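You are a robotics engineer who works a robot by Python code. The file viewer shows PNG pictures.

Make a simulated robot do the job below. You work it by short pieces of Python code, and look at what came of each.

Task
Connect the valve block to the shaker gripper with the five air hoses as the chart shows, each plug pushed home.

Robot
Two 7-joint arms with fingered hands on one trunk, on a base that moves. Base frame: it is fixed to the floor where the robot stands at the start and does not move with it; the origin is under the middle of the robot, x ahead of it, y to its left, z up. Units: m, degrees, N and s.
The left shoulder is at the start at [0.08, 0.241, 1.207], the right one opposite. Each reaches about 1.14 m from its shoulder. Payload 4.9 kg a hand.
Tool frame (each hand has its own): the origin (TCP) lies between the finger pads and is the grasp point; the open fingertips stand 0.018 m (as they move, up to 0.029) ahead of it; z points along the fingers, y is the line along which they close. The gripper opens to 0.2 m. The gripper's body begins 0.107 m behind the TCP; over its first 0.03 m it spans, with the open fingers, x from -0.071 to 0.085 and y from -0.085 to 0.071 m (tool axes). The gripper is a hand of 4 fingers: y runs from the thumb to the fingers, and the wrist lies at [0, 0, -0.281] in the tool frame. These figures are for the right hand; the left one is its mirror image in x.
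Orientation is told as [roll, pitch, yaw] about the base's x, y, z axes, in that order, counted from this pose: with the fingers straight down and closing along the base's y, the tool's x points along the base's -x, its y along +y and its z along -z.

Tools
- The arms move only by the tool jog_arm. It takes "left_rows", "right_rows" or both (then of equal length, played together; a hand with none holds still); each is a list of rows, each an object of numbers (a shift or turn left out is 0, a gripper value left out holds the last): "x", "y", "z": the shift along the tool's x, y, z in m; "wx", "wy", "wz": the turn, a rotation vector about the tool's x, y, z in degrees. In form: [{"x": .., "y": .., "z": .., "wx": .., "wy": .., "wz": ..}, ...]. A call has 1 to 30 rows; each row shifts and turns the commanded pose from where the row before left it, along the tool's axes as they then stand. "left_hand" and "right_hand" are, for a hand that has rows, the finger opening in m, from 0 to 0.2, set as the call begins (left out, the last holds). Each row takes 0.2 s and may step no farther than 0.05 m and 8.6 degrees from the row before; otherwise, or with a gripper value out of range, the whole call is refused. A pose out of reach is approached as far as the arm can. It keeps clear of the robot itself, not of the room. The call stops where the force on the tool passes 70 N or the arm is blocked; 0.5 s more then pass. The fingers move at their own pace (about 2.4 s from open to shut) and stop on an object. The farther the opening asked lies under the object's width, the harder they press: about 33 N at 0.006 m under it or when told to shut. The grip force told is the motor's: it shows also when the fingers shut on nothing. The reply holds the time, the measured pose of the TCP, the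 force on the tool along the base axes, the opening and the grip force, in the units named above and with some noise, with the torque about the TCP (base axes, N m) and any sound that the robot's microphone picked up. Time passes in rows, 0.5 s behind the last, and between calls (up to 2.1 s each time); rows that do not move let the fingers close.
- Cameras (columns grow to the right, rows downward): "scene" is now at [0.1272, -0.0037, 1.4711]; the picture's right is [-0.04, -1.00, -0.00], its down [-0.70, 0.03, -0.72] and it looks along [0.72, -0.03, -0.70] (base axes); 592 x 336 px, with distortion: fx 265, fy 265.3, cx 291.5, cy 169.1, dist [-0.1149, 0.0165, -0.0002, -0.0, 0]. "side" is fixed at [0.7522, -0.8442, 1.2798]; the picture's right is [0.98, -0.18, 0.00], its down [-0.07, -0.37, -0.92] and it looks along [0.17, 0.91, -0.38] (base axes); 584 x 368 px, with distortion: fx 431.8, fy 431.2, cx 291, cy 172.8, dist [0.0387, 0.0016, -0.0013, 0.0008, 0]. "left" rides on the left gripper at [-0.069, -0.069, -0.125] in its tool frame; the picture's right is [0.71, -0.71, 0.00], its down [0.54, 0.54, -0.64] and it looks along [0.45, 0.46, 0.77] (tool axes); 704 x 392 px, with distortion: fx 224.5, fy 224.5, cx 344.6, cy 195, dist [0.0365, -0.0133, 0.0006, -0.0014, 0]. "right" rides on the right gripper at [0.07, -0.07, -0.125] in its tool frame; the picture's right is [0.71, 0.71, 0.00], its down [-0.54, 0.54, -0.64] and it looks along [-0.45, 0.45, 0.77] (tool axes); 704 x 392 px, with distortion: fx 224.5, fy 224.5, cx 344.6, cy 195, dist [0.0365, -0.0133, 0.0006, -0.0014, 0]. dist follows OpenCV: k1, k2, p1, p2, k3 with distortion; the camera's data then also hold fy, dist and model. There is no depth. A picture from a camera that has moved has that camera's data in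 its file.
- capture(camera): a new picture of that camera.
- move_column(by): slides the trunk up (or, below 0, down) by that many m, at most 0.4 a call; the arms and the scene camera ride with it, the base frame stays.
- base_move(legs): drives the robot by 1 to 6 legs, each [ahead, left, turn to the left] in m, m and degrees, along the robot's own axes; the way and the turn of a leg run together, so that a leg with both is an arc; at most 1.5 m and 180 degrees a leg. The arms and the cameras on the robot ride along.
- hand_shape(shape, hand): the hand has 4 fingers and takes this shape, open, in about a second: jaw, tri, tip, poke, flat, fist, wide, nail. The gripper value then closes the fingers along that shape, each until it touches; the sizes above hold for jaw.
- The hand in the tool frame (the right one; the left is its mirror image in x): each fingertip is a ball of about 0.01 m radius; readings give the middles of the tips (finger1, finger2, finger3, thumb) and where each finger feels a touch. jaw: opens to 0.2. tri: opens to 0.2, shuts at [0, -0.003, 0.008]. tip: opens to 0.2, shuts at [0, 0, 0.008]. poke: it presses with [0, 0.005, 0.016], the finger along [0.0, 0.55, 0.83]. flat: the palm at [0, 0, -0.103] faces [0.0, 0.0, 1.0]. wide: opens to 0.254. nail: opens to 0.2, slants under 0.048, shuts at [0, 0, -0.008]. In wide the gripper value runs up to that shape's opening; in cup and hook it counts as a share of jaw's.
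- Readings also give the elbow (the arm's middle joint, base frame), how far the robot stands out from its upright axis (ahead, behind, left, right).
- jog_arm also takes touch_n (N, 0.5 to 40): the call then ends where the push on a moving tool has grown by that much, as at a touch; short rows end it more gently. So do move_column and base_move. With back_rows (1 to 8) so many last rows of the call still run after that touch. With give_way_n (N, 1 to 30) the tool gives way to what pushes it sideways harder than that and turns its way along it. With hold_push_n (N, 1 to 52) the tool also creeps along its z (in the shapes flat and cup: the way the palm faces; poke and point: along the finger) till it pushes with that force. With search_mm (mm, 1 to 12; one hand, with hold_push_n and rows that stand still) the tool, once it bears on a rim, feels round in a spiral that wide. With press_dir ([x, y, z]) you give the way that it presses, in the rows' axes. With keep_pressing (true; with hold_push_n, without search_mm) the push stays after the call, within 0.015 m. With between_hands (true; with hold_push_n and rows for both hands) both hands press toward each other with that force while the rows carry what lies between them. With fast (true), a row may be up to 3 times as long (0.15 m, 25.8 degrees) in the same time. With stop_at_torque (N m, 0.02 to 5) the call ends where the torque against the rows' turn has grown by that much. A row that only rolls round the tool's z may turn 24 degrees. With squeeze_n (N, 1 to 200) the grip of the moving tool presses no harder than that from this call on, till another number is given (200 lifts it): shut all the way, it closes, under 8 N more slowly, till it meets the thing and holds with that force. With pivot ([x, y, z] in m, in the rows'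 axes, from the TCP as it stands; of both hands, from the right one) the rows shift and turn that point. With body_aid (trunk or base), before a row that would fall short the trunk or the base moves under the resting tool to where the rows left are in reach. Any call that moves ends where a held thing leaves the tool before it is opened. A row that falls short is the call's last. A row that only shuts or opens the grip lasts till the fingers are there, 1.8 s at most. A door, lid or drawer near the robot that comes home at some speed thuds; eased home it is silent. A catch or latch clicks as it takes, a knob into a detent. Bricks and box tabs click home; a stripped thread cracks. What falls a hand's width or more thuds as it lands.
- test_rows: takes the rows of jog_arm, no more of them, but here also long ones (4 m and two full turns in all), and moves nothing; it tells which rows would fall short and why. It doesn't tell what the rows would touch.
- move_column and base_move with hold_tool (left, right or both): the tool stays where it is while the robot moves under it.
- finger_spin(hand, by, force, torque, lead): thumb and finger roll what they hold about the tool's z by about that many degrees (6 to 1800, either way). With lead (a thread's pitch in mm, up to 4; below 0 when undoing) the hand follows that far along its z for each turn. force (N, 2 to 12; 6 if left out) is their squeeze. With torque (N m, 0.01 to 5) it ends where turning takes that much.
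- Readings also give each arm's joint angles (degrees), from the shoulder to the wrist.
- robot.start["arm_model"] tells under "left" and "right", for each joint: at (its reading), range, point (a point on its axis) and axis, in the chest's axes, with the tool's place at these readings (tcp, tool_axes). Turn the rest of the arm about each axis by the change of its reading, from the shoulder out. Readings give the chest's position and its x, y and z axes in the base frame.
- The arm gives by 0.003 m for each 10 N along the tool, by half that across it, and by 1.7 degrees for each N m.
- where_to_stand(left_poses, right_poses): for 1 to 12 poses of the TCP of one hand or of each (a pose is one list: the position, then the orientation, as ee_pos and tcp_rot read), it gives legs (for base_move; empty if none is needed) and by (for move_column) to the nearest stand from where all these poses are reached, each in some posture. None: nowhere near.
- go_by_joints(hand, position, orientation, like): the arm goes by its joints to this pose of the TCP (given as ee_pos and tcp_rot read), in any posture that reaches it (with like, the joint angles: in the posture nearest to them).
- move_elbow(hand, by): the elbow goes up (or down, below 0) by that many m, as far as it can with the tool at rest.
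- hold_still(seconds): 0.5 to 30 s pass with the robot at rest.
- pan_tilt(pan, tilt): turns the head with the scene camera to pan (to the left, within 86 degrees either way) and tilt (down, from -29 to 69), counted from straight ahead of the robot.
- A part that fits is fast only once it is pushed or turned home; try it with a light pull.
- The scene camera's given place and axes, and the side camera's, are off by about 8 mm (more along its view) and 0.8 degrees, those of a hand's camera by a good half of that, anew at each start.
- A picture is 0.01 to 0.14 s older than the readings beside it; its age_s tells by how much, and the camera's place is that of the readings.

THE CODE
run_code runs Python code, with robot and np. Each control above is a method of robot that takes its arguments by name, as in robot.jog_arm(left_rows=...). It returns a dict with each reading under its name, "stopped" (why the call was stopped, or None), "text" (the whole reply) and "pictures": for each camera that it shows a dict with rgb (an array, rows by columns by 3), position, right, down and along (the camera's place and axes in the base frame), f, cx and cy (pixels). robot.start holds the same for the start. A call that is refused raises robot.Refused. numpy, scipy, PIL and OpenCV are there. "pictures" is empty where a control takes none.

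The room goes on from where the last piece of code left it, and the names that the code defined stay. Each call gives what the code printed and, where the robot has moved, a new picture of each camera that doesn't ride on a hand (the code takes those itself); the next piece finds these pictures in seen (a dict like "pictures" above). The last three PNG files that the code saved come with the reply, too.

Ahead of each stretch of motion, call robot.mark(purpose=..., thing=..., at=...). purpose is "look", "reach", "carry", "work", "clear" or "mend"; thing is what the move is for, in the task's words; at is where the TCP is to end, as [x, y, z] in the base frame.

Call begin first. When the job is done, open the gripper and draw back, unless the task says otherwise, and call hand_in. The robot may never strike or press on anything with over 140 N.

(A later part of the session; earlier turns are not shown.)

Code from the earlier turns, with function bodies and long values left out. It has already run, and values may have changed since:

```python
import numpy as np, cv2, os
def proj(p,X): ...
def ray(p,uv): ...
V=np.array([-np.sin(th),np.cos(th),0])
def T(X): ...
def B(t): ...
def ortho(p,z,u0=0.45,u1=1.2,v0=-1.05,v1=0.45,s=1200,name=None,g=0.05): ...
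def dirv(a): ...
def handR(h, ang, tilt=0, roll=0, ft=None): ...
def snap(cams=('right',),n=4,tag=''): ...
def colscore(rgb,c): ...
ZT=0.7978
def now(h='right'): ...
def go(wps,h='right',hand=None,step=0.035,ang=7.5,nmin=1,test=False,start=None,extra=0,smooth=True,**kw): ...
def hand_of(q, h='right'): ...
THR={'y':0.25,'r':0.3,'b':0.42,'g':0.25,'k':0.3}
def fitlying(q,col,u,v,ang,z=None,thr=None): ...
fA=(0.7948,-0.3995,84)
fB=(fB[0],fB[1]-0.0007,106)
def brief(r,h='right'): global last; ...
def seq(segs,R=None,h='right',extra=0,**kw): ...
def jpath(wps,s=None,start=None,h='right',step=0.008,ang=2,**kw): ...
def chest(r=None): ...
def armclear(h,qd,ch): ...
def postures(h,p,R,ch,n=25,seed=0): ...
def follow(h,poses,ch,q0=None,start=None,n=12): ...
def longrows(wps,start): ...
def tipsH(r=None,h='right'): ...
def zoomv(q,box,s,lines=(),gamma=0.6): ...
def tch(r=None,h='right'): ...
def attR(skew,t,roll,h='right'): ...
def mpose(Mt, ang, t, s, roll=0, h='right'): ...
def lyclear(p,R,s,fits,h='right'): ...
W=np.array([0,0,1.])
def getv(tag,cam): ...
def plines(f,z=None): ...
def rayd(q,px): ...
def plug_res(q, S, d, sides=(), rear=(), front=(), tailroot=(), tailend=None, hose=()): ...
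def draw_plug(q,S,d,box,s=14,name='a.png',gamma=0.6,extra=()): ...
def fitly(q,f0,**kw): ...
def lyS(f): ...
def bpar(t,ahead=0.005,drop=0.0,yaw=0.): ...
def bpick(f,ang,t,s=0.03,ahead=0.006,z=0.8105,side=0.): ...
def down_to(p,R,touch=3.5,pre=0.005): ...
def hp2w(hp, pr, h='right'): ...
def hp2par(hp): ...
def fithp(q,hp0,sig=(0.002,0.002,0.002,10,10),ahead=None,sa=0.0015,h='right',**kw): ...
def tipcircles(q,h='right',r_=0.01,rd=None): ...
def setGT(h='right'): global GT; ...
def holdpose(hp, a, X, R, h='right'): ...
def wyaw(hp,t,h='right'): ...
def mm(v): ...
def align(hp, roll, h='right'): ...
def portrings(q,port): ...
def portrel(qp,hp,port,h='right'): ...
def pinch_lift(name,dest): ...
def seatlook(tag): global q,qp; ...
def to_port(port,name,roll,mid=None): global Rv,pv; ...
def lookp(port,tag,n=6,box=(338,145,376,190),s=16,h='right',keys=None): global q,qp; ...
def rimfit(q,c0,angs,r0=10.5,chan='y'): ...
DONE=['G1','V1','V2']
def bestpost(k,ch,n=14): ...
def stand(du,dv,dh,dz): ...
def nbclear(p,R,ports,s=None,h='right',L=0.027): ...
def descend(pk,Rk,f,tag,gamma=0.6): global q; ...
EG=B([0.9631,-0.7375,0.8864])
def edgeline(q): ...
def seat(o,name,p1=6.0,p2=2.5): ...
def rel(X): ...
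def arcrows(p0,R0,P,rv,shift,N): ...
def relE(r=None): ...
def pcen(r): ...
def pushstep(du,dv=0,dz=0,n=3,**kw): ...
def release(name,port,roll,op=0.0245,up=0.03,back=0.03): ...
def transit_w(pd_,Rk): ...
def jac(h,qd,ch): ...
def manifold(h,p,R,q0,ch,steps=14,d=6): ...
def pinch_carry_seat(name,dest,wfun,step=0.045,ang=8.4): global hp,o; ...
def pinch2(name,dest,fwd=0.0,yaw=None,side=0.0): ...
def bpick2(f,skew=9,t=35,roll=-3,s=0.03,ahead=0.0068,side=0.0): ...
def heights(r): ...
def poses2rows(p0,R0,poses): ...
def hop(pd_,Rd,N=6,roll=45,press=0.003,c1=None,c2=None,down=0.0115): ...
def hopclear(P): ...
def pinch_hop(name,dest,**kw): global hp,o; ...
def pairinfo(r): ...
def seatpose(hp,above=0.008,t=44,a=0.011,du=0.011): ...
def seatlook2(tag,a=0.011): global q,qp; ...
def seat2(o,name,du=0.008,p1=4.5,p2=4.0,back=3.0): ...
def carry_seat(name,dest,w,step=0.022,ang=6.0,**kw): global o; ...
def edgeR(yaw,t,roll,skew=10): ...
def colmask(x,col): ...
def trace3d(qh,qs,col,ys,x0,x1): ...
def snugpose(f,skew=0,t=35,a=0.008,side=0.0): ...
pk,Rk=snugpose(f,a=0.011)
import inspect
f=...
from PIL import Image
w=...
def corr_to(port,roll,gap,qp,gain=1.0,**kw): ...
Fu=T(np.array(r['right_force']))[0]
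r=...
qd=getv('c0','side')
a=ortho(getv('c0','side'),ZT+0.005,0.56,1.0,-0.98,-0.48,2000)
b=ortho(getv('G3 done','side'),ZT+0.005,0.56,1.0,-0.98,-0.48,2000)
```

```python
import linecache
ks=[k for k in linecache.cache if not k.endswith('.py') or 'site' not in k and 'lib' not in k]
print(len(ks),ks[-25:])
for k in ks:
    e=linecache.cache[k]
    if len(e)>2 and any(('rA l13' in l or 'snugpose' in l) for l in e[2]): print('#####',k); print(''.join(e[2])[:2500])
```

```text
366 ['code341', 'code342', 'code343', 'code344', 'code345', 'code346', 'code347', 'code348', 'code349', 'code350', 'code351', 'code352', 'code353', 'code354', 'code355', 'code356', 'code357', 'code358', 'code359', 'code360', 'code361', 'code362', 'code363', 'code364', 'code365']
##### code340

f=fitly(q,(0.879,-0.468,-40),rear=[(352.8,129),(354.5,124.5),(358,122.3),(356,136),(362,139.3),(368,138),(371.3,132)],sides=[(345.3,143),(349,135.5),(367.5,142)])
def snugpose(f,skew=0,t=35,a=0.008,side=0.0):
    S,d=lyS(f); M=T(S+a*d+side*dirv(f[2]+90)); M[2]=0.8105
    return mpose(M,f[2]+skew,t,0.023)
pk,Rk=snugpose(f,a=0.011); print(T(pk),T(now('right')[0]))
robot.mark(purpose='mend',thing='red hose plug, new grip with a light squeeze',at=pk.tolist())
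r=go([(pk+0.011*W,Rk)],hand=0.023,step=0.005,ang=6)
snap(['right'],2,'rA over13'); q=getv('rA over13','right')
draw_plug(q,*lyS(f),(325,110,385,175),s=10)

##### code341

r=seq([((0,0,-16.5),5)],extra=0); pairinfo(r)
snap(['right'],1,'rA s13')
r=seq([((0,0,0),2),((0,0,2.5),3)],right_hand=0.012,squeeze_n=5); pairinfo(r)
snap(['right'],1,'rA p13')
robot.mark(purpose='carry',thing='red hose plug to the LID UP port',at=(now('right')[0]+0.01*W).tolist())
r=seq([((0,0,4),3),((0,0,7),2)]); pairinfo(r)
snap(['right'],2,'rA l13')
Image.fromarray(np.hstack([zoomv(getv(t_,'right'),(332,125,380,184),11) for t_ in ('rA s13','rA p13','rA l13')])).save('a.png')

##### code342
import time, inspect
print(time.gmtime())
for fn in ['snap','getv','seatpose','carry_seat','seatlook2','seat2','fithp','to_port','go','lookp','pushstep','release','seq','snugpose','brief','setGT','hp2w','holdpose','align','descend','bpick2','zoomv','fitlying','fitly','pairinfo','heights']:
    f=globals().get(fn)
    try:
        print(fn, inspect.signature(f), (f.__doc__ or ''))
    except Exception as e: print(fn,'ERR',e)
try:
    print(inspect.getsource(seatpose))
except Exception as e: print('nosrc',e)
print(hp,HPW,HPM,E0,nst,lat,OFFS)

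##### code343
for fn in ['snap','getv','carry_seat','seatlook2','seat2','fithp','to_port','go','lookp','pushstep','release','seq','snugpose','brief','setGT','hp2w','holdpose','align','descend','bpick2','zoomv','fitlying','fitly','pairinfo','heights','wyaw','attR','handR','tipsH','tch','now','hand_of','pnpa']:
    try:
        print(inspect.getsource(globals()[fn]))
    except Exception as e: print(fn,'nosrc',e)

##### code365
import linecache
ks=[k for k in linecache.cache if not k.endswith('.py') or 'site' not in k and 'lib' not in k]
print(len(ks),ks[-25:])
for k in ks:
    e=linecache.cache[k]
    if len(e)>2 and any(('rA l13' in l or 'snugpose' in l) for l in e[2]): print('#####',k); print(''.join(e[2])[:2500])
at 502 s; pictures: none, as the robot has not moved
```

```python
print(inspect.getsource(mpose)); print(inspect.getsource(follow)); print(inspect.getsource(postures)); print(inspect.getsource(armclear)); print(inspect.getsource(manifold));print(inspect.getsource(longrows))
qd=getv('G3 done','side')
fB=fitlying(qd,'blue',0.792,-0.643,88); fA=fitlying(qd,'blue',0.735,-0.618,88); print(fB,fA)
HP0=np.array([-0.0228,0.0028,-0.0112,0.0,-34.5])
pk,Rk=snugpose(fB,a=0.011); print(T(pk))
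p1,R1=now('right')
w=[(B([0.865,-0.665,0.905]),attR(28,45,15)),(B([0.805,-0.662,0.875]),handR('right',72,37)),(pk+0.018*W,Rk)]
print(jpath(w,0.023)); go(w,test=True)
```

```text
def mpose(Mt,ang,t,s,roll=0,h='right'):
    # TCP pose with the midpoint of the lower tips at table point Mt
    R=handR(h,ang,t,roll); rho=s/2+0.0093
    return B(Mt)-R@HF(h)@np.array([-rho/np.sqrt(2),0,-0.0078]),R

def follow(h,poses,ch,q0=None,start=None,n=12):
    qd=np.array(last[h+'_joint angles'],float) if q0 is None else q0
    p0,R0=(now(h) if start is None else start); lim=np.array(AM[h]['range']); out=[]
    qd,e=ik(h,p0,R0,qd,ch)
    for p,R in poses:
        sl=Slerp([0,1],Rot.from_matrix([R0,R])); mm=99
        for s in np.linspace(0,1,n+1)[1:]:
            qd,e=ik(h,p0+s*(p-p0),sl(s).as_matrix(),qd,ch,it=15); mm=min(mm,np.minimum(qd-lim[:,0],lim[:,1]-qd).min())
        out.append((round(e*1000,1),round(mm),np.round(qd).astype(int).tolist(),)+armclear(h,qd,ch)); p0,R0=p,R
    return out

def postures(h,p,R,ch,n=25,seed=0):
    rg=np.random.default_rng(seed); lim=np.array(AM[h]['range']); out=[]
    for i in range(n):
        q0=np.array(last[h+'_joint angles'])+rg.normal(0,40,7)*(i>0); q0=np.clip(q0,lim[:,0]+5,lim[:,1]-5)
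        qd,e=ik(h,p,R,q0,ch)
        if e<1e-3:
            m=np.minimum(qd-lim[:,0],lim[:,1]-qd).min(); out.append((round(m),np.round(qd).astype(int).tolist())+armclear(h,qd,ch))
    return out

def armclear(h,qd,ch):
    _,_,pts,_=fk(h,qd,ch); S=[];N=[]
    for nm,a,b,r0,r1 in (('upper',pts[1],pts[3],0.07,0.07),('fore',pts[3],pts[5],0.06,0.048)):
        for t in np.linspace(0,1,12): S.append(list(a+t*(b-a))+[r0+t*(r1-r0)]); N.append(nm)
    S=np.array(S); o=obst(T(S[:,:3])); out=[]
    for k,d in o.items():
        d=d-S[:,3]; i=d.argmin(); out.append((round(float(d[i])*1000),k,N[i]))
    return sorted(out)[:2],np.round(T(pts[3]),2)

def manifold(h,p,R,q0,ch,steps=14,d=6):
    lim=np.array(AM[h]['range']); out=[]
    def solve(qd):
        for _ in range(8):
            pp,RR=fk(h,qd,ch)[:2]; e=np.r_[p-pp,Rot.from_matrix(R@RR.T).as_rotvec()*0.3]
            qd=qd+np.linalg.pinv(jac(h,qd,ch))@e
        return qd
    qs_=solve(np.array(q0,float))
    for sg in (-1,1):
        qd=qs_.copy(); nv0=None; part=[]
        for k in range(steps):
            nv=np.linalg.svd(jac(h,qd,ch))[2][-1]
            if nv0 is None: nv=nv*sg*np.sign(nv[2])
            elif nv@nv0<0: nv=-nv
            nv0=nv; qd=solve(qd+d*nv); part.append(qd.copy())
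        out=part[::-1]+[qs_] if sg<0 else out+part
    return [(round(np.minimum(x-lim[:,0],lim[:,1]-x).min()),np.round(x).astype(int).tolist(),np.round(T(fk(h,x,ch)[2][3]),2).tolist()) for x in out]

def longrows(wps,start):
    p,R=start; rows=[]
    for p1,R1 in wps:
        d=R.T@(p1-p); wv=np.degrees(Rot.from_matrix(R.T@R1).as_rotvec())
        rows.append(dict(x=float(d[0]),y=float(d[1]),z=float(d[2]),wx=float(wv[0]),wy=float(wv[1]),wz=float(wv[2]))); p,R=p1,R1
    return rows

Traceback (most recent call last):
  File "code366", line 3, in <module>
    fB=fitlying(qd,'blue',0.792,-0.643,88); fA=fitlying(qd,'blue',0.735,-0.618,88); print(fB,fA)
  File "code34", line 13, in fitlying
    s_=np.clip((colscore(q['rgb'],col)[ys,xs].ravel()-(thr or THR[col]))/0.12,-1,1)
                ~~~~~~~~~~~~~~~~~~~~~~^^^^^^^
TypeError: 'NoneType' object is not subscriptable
at 502 s; pictures: none, as the robot has not moved
```

```python
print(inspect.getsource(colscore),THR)
qd=getv('G3 done','side')
fB=fitlying(qd,'b',0.792,-0.643,88); fA=fitlying(qd,'b',0.735,-0.618,88); print(fB,fA)
HP0=np.array([-0.0228,0.0028,-0.0112,0.0,-34.5])
pk,Rk=snugpose(fB,a=0.011); print(T(pk))
p1,R1=now('right')
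w=[(B([0.865,-0.665,0.905]),attR(28,45,15)),(B([0.805,-0.662,0.875]),handR('right',72,37)),(pk+0.018*W,Rk)]
print(jpath(w,0.023)); go(w,test=True)
```

```text
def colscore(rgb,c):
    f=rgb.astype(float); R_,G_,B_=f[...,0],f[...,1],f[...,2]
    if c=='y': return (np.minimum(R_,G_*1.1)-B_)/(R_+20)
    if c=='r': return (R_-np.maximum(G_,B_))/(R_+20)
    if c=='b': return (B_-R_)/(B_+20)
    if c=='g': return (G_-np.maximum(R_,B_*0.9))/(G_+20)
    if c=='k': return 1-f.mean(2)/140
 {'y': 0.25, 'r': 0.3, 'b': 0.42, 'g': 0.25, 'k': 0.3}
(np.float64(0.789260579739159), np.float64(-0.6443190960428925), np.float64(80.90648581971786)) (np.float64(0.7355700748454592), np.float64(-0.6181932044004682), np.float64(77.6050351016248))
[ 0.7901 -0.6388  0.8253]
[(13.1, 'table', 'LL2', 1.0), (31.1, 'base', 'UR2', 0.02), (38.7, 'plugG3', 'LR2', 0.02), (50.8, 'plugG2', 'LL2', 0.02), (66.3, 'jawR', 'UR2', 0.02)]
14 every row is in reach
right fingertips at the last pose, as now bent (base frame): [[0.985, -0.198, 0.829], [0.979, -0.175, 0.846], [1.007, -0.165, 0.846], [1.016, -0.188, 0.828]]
at 502 s; pictures: scene, side
```

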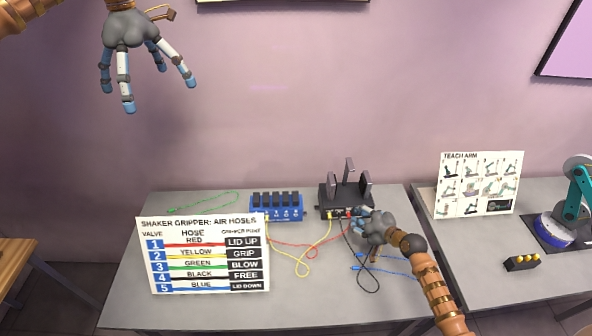

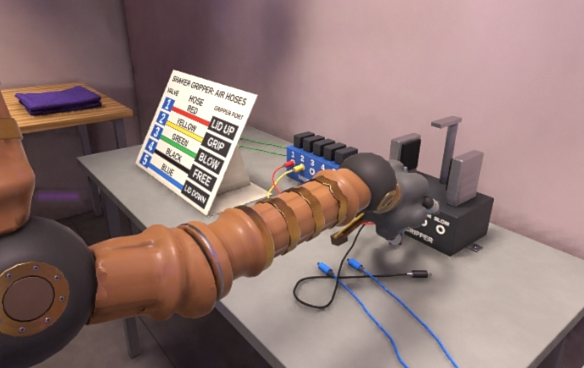

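```python
ch=chest(last); hp_=HP0.copy(); E0=EG.copy()
ps,Rs_=seatpose(hp_,above=0.008,t=47,a=0.011,du=0.010); print(T(ps))
w2=[(pk+0.012*W,Rk),(B([0.825,-0.655,0.848]),handR('right',66,37)),(B([0.880,-0.700,0.880]),attR(35,41,10)),(B([0.930,-0.750,0.908]),attR(8,45,33)),(ps,Rs_)]
for o_ in follow('right',w+w2,ch): print(o_)
print(jpath(w2,0.016,start=(pk+0.01*W,Rk)))
```

```text
[ 0.9683 -0.7622  0.913 ]
(np.float64(0.2), 12, [89, 43, -106, 94, 74, -35, -69], [(227, 'table', 'fore'), (287, 'jawR', 'fore')], array([ 0.29, -0.9 ,  1.16]))
(np.float64(0.0), 20, [75, 56, -107, 87, 90, -54, -111], [(245, 'jawR', 'fore'), (253, 'table', 'fore')], array([ 0.38, -0.94,  1.23]))
(np.float64(0.0), 32, [71, 55, -108, 84, 90, -56, -118], [(216, 'jawR', 'fore'), (227, 'table', 'fore')], array([ 0.4 , -0.92,  1.22]))
(np.float64(0.0), 36, [71, 54, -108, 83, 90, -56, -118], [(214, 'jawR', 'fore'), (221, 'table', 'fore')], array([ 0.4 , -0.92,  1.22]))
(np.float64(0.1), 33, [74, 53, -107, 84, 87, -50, -106], [(226, 'table', 'fore'), (227, 'jawR', 'fore')], array([ 0.38, -0.92,  1.22]))
(np.float64(0.0), 26, [81, 48, -103, 86, 82, -38, -81], [(224, 'table', 'fore'), (263, 'jawR', 'fore')], array([ 0.34, -0.91,  1.19]))
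(np.float64(0.2), 25, [82, 43, -95, 80, 89, -34, -61], [(214, 'table', 'fore'), (274, 'base', 'fore')], array([ 0.33, -0.89,  1.16]))
(np.float64(0.0), 26, [75, 42, -87, 72, 98, -35, -58], [(203, 'table', 'fore'), (255, 'base', 'fore')], array([ 0.36, -0.88,  1.16]))
[(13.4, 'base', 'LL2', 0.98), (13.4, 'table', 'LL2', 0.02), (34.7, 'jawR', 'LL2', 1.0), (51.5, 'padR', 'LL2', 1.0), (55.9, 'plugG3', 'UR2', 0.29)]
at 502 s; pictures: none, as the robot has not moved
```

```python
robot.mark(purpose='reach',thing='blue hose plug',at=pk.tolist())
r=go(w,hand=0.023,step=0.03,ang=7.5)
snap(['right','side'],3,'bB over'); q=getv('bB over','right')
draw_plug(q,*lyS(fB),(320,95,390,170),s=10)
Image.fromarray(cv2.resize(q['rgb'],None,fx=2,fy=2,interpolation=cv2.INTER_CUBIC)).save('b.png')
```

```text
t 505.5 stop None | T [ 0.7903 -0.6366  0.8435] rpy [26.6, -24.0, 58.7] F [-0.1 -0.   0.2] M [0.   0.02 0.01] open 0.0227 grip 0.2 q [72.1, 54.3, -107.7, 84.6, 89.6, -56.8, -117.7] elb [ 0.39 -0.92  1.22] {"right joints allow a turn about the tool's z of": [290.0, -50.0]}
 settled [ 0.7889 -0.637   0.844 ] err [-1.2  1.9  0.7] [0.36 0.13 0.19]
at 506 s; pictures: scene, side, a.png, b.png
```

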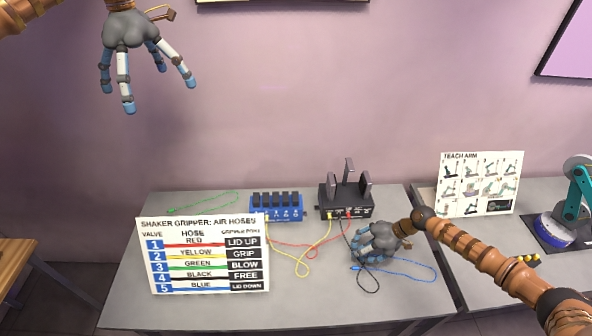

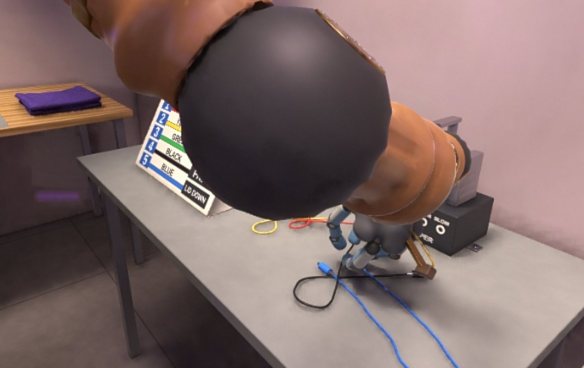

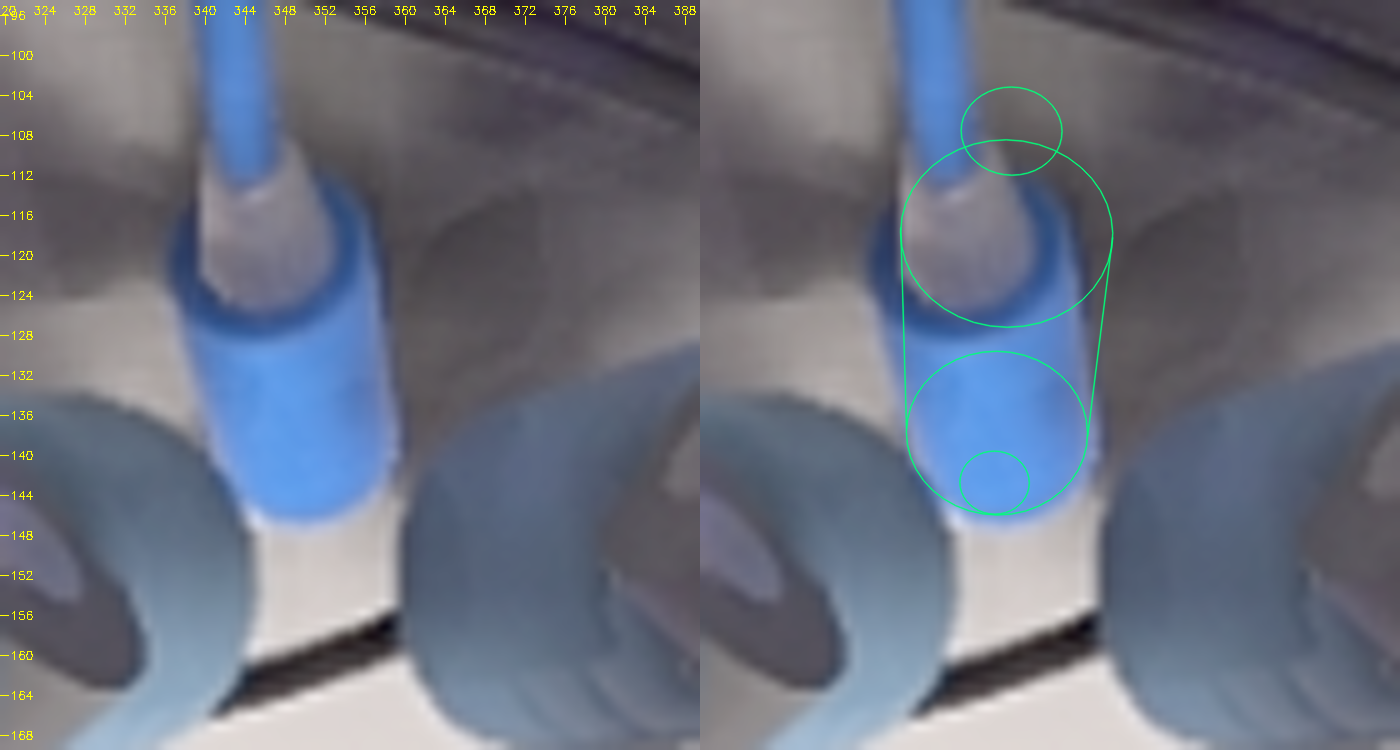

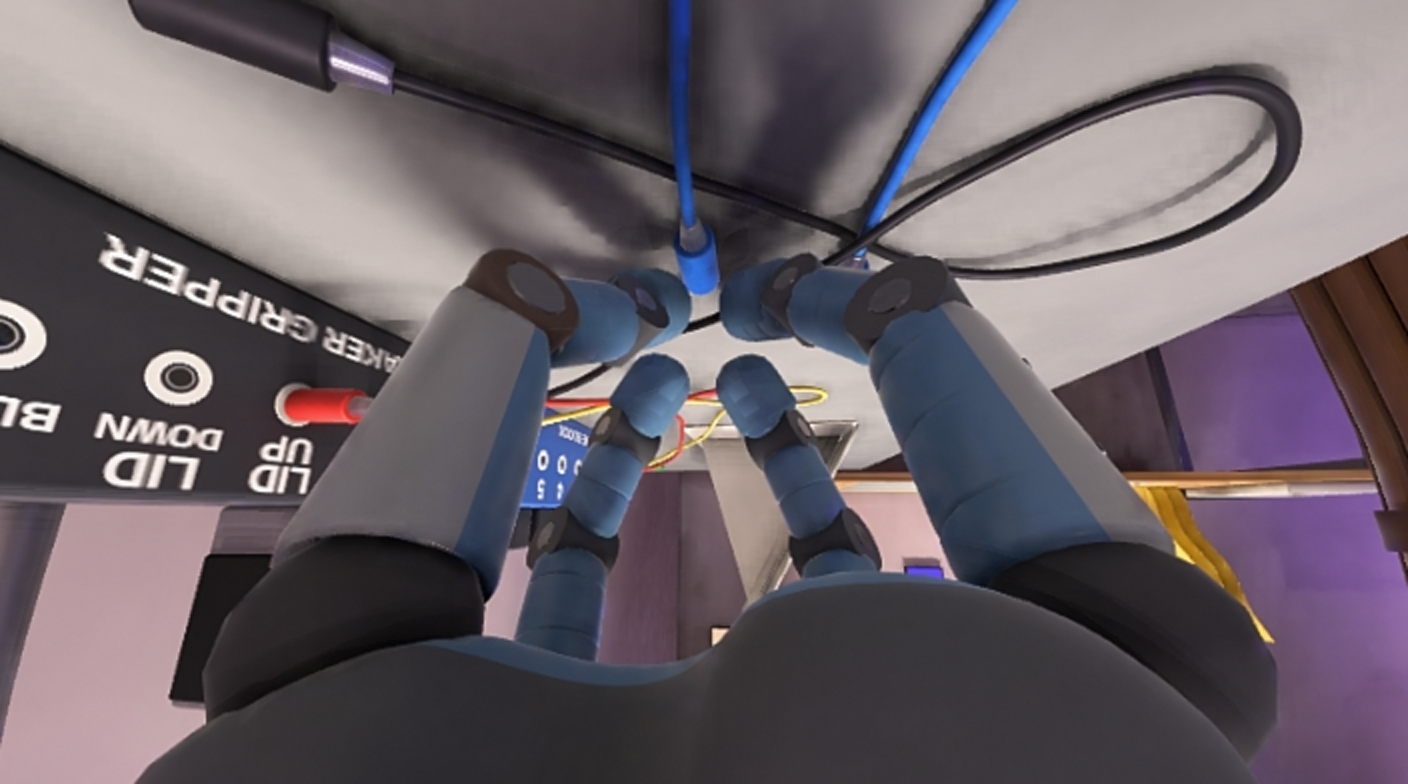

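```python
fB=fitly(q,fB,rear=[(336.3,120.5),(338.6,125.8),(345.5,128.5),(352,126),(354.5,113.2),(339,114.3)],sides=[(338.4,130),(340.2,137),(358.0,128),(359.2,137)],front=[(350,146.8),(355.5,145)])
qd=getv('G3 done','side')
# black strand: points in the side picture, and its line in the hand picture
g=qd['rgb'].astype(float).mean(2)
pts=[]
for y in range(236,280,4):
    xs=np.arange(334,368); row=g[y,xs]; 
    c=335+ (280-y)*0.0
    i=np.argmin(row[:int(12+ (280-y)*0.5)]); pts.append((xs[i],y))
print(pts)
Image.fromarray(zoomv(qd,(300,215,400,310),10)).save('b.png')
draw_plug(q,*lyS(fB),(320,95,390,170),s=10)
Image.fromarray(zoomv(q,(260,90,480,210),6)).save('c.png')
```

```text
fit [ 0.7903 -0.643  88.5851] res [ 0.05  0.27 -0.05 -0.03 -0.01 -0.06 -0.12 -0.54  0.29 -0.23  0.44  0.42]
[(np.int64(342), 236), (np.int64(345), 240), (np.int64(338), 244), (np.int64(350), 248), (np.int64(347), 252), (np.int64(345), 256), (np.int64(342), 260), (np.int64(341), 264), (np.int64(340), 268), (np.int64(339), 272), (np.int64(338), 276)]
at 506 s; pictures: b.png, a.png, c.png
```

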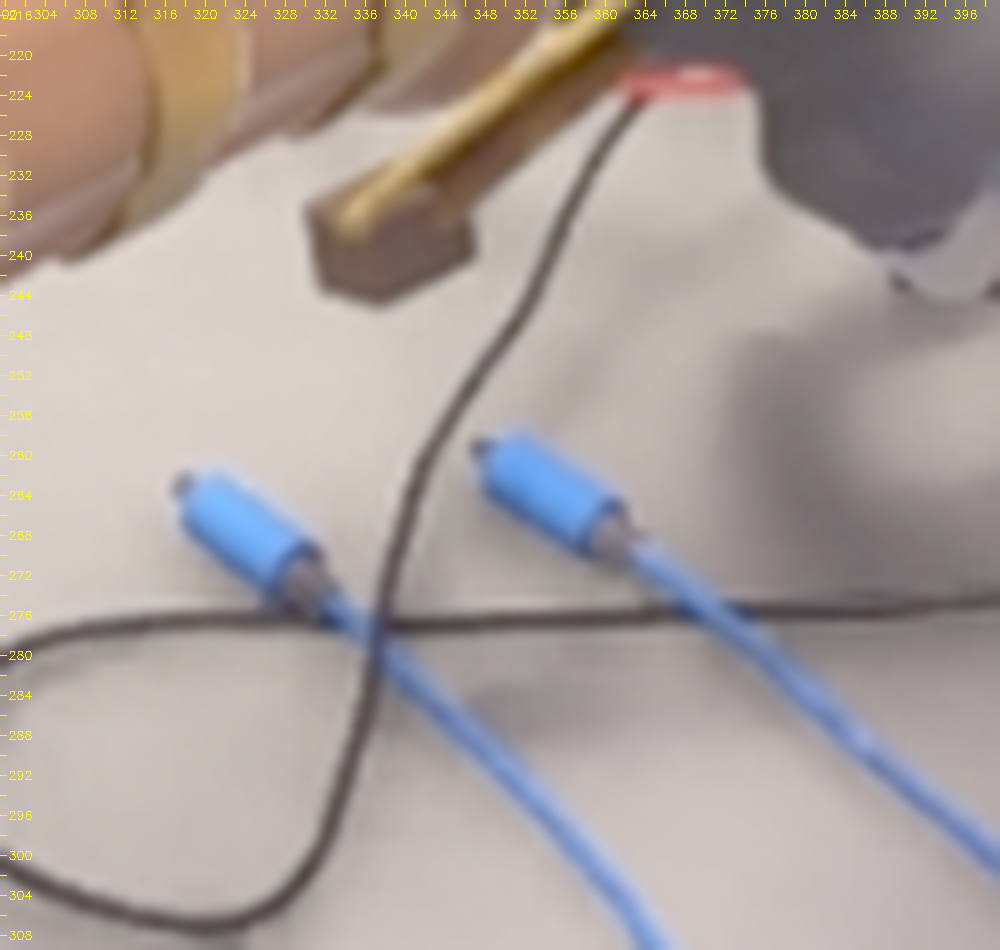

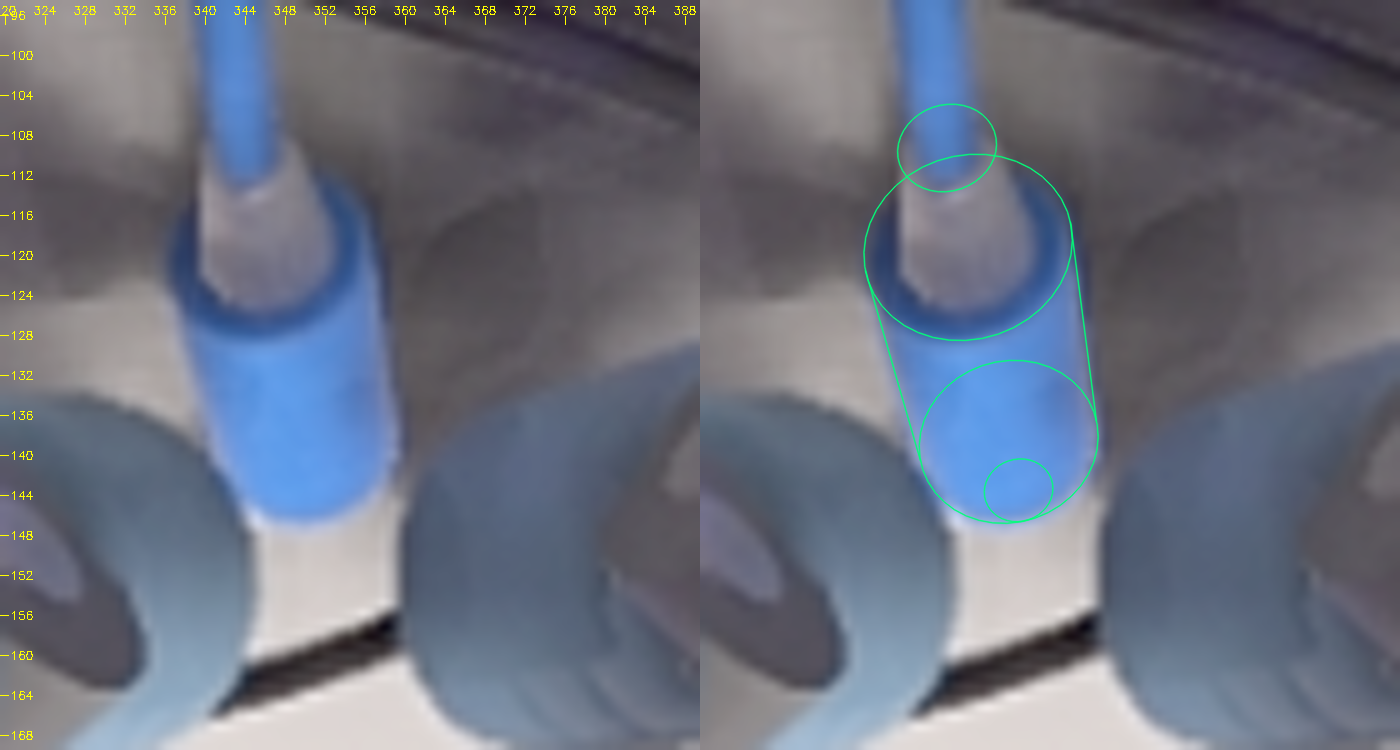

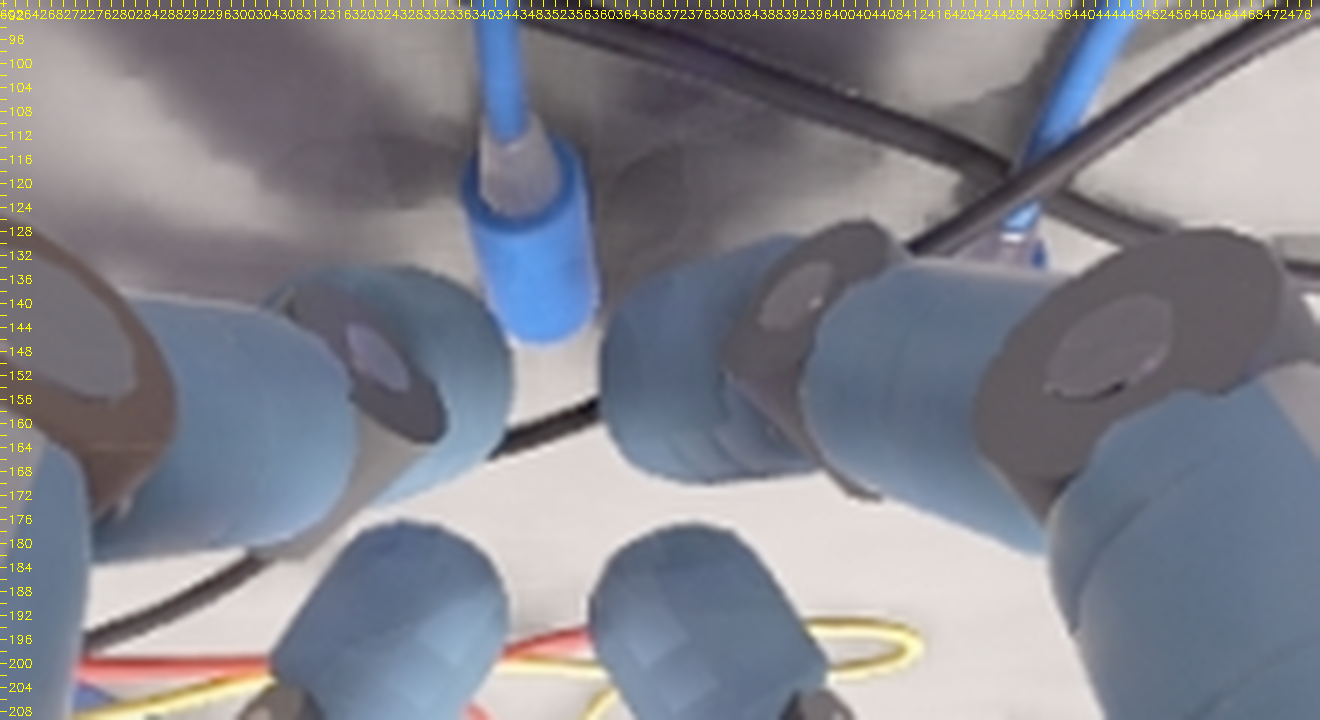

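```python
def tri_curve(qa,ptsa,qb,ptsb):
    Pb=np.array(ptsb,float); t=np.linspace(0,len(Pb)-1,300); Cb=np.c_[np.interp(t,np.arange(len(Pb)),Pb[:,0]),np.interp(t,np.arange(len(Pb)),Pb[:,1])]
    out=[]
    for px in ptsa:
        d=np.ravel(ray(qa,px)); ss=np.linspace(0.04,0.45,1500); X=qa['position']+ss[:,None]*d
        uv=np.array(proj(qb,X)).reshape(-1,2); D=np.linalg.norm(uv[:,None]-Cb[None],axis=2).min(1); i=D.argmin(); out.append(np.r_[T(X[i]),D[i]])
    return np.array(out)
C=tri_curve(q,[(452,105),(430,119),(412,130.5),(358,158),(344,163),(300,184),(276,196)],qd,[(332,298),(335,288),(337.5,278),(339,269),(341.5,261.5),(346,254),(352,245),(356,236),(363,225)])
print(np.round(C,4))
for a_ in (0.006,0.008,0.011):
    S,d=lyS(fB); M=T(S+a_*d); L=M+T(dirv(fB[2]+90))*0.0148; L[2]=ZT+0.010
    tt=np.linspace(0,len(C)-1,200); CC=np.array([np.interp(tt,np.arange(len(C)),C[:,k]) for k in range(3)]).T
    print(a_,np.round(L,4),np.linalg.norm(CC[:,:2]-L[:2],axis=1).min())
```

```text
[[ 0.726  -0.663   0.8067  0.0697]
 [ 0.7369 -0.6547  0.8094  0.0652]
 [ 0.7469 -0.6464  0.8116  0.1124]
 [ 0.7851 -0.6276  0.8204  0.0879]
 [ 0.7968 -0.6228  0.8218  0.0962]
 [ 0.8395 -0.6035  0.8311  0.0737]
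 [ 0.8657 -0.5946  0.8388  0.0976]]
0.006 [ 0.7753 -0.6496  0.8078] 0.015450320253746009
0.008 [ 0.7754 -0.6476  0.8078] 0.013677779533988103
0.011 [ 0.7755 -0.6446  0.8078] 0.011017297180689166
at 506 s; pictures: none, as the robot has not moved
```

```python
Image.fromarray(np.hstack([zoomv(getv(t_,'right'),(332,115,380,184),9) for t_ in ('rA over13','rA s13','rA p13','rA l13')])).save('a.png')
for t_ in ('rA over13','rA s13','rA p13','rA l13'):
    q_=getv(t_,'right'); p_,R_=hand_of(q_); r_=q_['read']
    print(t_,np.round(T(p_),4),np.round(tipsH(r_),1).tolist(),tch(r_),np.round(T(np.array(r_['right_force'])),1))
print(f,[np.round(T(x),4) for x in snugpose(f,a=0.011)[:1]])
```

```text
rA over13 [ 0.88   -0.4691  0.8371] [[-14.7, 14.6, -8.3], [14.8, 14.3, -8.1], [14.7, -15.6, -7.8], [-15.3, -14.6, -8.2]] [] [-0.5  0.5  0. ]
rA s13 [ 0.8802 -0.4697  0.8256] [[-13.6, 16.1, -7.8], [14.8, 14.3, -8.1], [14.7, -15.6, -7.8], [-12.0, -12.9, -5.5]] [[-14.6, 9.7, -13.2], None, None, [-16.4, -8.3, -14.8]] [-3.  -1.8 12.6]
rA p13 [ 0.8818 -0.4688  0.8232] [[-10.4, 17.2, -8.1], [8.1, 9.6, -5.0], [9.0, -9.0, -5.7], [-10.3, -9.8, -6.2]] [[-11.0, 10.7, -8.4], None, None, [-11.4, -4.6, -10.0]] [-1.4 -0.1  4.5]
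rA l13 [ 0.8793 -0.4709  0.833 ] [[-10.3, 16.1, -8.5], [9.1, 9.6, -5.8], [8.2, -8.3, -5.7], [-11.5, -11.5, -8.5]] [[-13.4, 8.6, -9.0], None, None, [-12.4, -3.7, -9.4]] [ 0.3  1.2 -0.6]
Traceback (most recent call last):
  File "code372", line 5, in <module>
    print(f,[np.round(T(x),4) for x in snugpose(f,a=0.011)[:1]])
                                       ~~~~~~~~^^^^^^^^^^^
  File "code340", line 4, in snugpose
    S,d=lyS(f); M=T(S+a*d+side*dirv(f[2]+90)); M[2]=0.8105
        ~~~^^^
  File "code192", line 39, in lyS
    def lyS(f): d=dirv(f[2]); return B([f[0],f[1],ZT+RB])-d*LB/2,d
                       ~^^^
TypeError: 'function' object is not subscriptable
at 506 s; pictures: a.png
```

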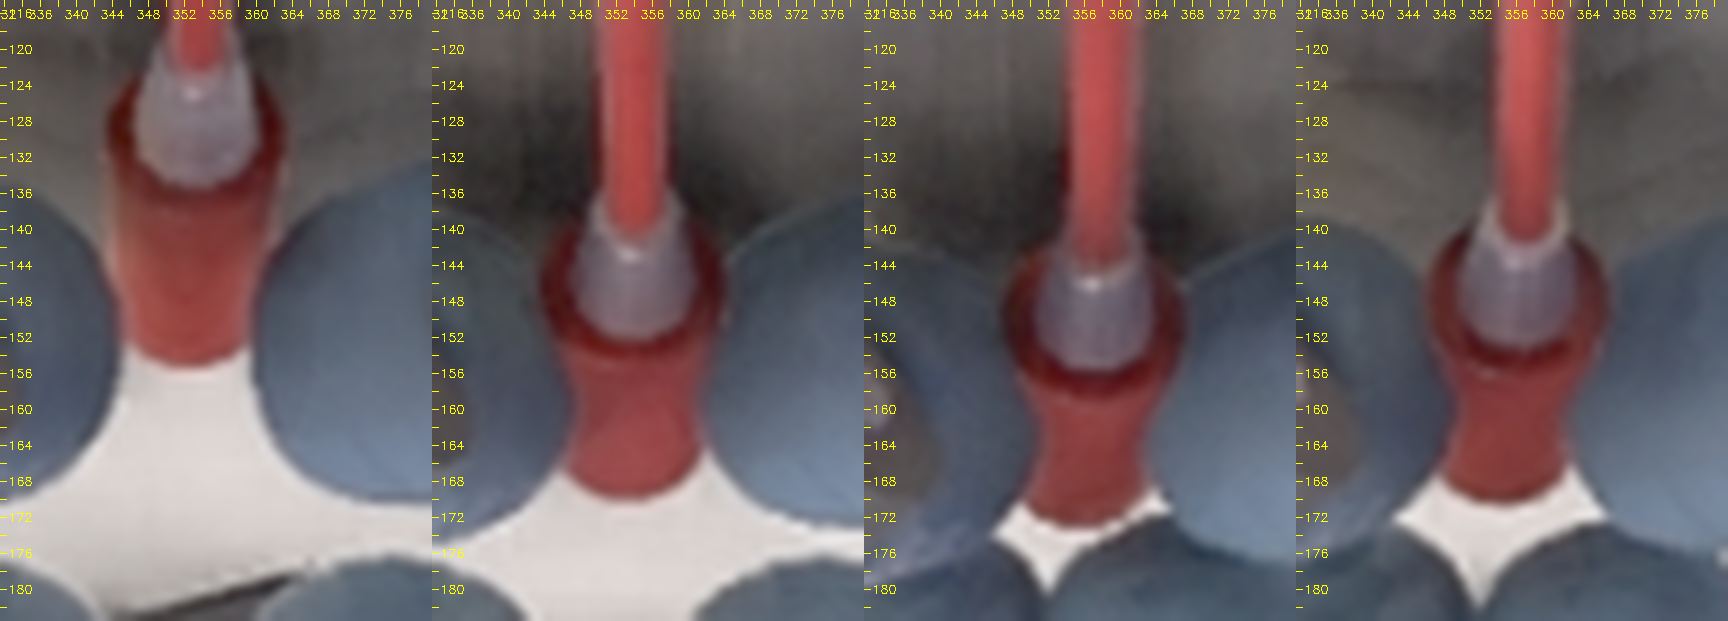

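```python
pk,Rk=snugpose(fB,a=0.0105); print(T(pk))
r=go([(pk+0.011*W,Rk)],step=0.005,ang=4)
snap(['right'],2,'bB over2'); q=getv('bB over2','right')
draw_plug(q,*lyS(fB),(325,110,385,175),s=10)
```

```text
[ 0.7904 -0.6379  0.8253]
t 506.4 stop None | T [ 0.7923 -0.6387  0.8354] rpy [26.5, -24.2, 66.0] F [ 0.9 -0.9  0. ] M [0.02 0.01 0.  ] open 0.0227 grip 0.1 q [68.5, 55.0, -106.6, 80.0, 93.3, -60.0, -126.5] elb [ 0.41 -0.92  1.23] {"right joints allow a turn about the tool's z of": [330.0, -40.0]}
 settled [ 0.7901 -0.6403  0.8373] err [-0.3 -2.4  1. ] [ 0.12 -0.03 -0.34]
at 506 s; pictures: scene, side, a.png
```

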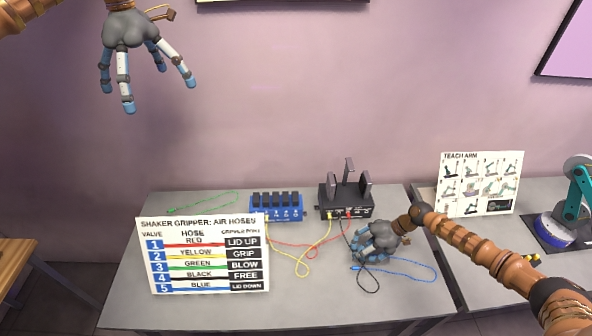

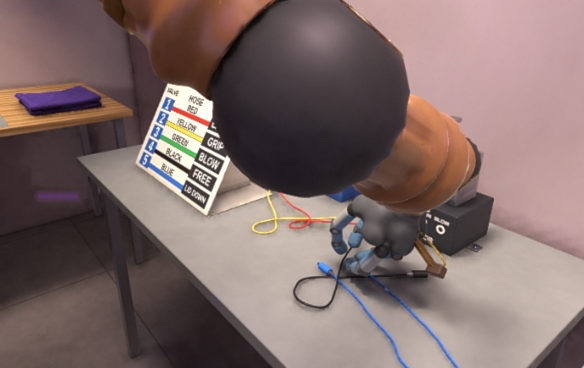

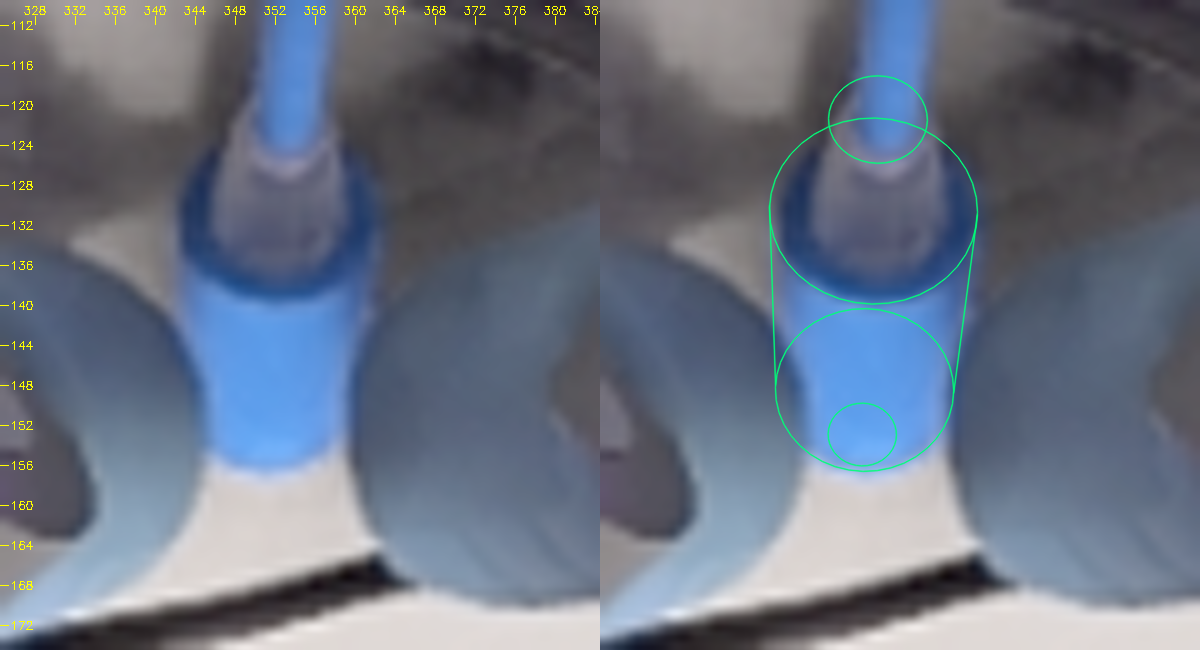

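```python
r=seq([((-0.3,1.2,-16.5),5)],extra=0); pairinfo(r)
snap(['right'],1,'bB s')
r=seq([((0,0,0),2),((0,0,2.5),3)],right_hand=0.012,squeeze_n=5); pairinfo(r)
snap(['right'],1,'bB p')
Image.fromarray(np.hstack([zoomv(getv(t_,'right'),(332,125,380,184),11) for t_ in ('bB s','bB p')])).save('a.png')
```

```text
t 507.9 T [ 0.7921 -0.6385  0.8237] [26.1, -24.2, 65.9] F [ 1.3 -1.2 13.2] M [-0.11 -0.07 -0.01] open 0.0252 grip 0.1 stop None heard None
   touch [[19.9, -3.1, 12.3], None, None, [6.6, -16.6, 15.0]] tips [[20.0, 3.3, 6.5], [0.0, 20.6, 8.5], [-21.3, 0.6, 7.9], [0.2, -18.0, 5.8]]
[[-11.8, 16.5, -6.5], [14.6, 14.6, -8.5], [15.5, -14.6, -7.9], [-12.9, -12.6, -5.8]] [[-16.3, 11.9, -12.3], None, None, [-16.4, -7.1, -15.0]] pair 29.1
t 509.5 T [ 0.7923 -0.6407  0.8228] [26.3, -24.0, 66.1] F [1.8 1.1 4.5] M [ 0.03 -0.09  0.05] open 0.021 grip 4.9 stop None heard None
   touch [[14.2, -1.8, 9.0], None, None, [6.3, -14.3, 11.4]] tips [[17.5, 4.3, 7.0], [0.7, 12.5, 5.1], [-12.6, -0.5, 5.1], [-0.1, -16.1, 5.8]]
[[-9.3, 15.4, -7.0], [8.3, 9.3, -5.1], [8.6, -9.3, -5.1], [-11.3, -11.5, -5.8]] [[-11.3, 8.8, -9.0], None, None, [-14.6, -5.7, -11.4]] pair 27.0
at 510 s; pictures: scene, side, a.png
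```

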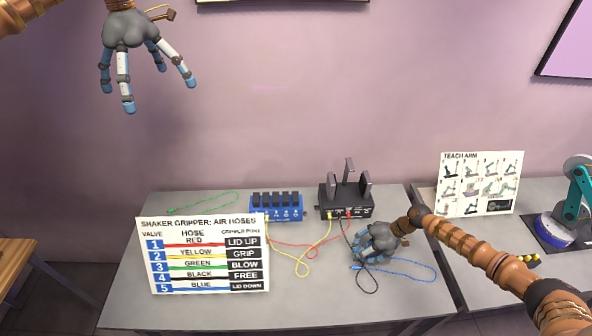

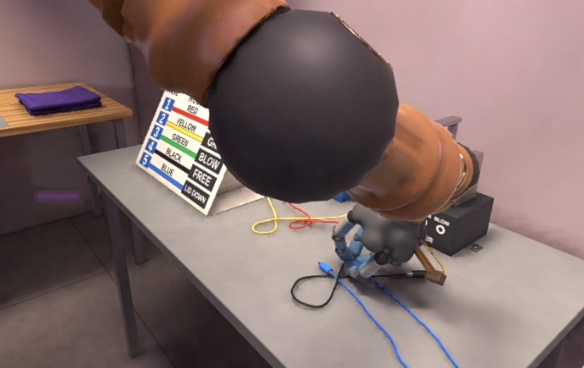

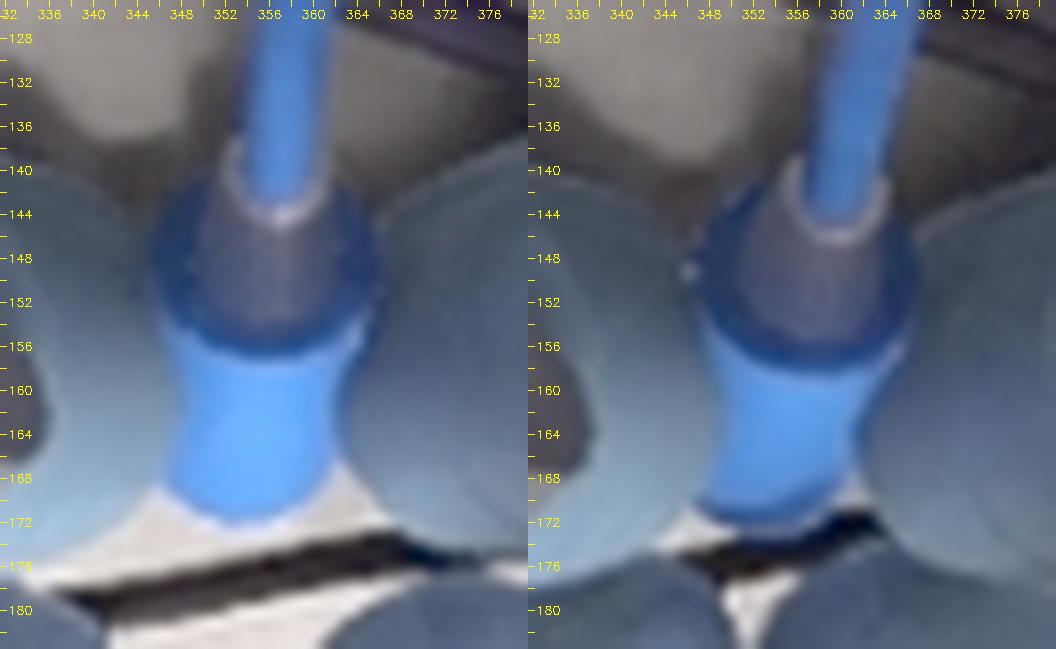

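```python
robot.mark(purpose='carry',thing='blue hose plug to the LID DOWN port',at=(now('right')[0]+0.011*W-0.012*V).tolist())
r=seq([((0,0,4),3),((2,-12,7),4)]); pairinfo(r)
snap(['right'],2,'bB l'); q=getv('bB l','right')
Image.fromarray(np.hstack([zoomv(getv(t_,'right'),(332,125,380,190),11) for t_ in ('bB p','bB l','rA l13')])).save('a.png')
Image.fromarray(cv2.resize(q['rgb'],None,fx=2,fy=2,interpolation=cv2.INTER_CUBIC)).save('b.png')
```

```text
t 511.7 T [ 0.7922 -0.6502  0.8325] [26.4, -24.0, 66.0] F [ 0.3 -0.1 -0.4] M [-0.01  0.02 -0.01] open 0.0195 grip 2.7 stop None heard None
   touch [[13.7, -5.1, 9.4], None, None, [6.3, -14.5, 10.4]] tips [[17.7, 1.3, 7.0], [0.1, 15.1, 5.6], [-15.8, 0.4, 5.7], [0.6, -18.5, 8.0]]
[[-11.6, 13.4, -7.0], [10.6, 10.7, -5.6], [11.5, -10.9, -5.7], [-13.5, -12.7, -8.0]] [[-13.3, 6.1, -9.4], None, None, [-14.7, -5.8, -10.4]] pair 26.2
at 512 s; pictures: scene, side, a.png, b.png
```

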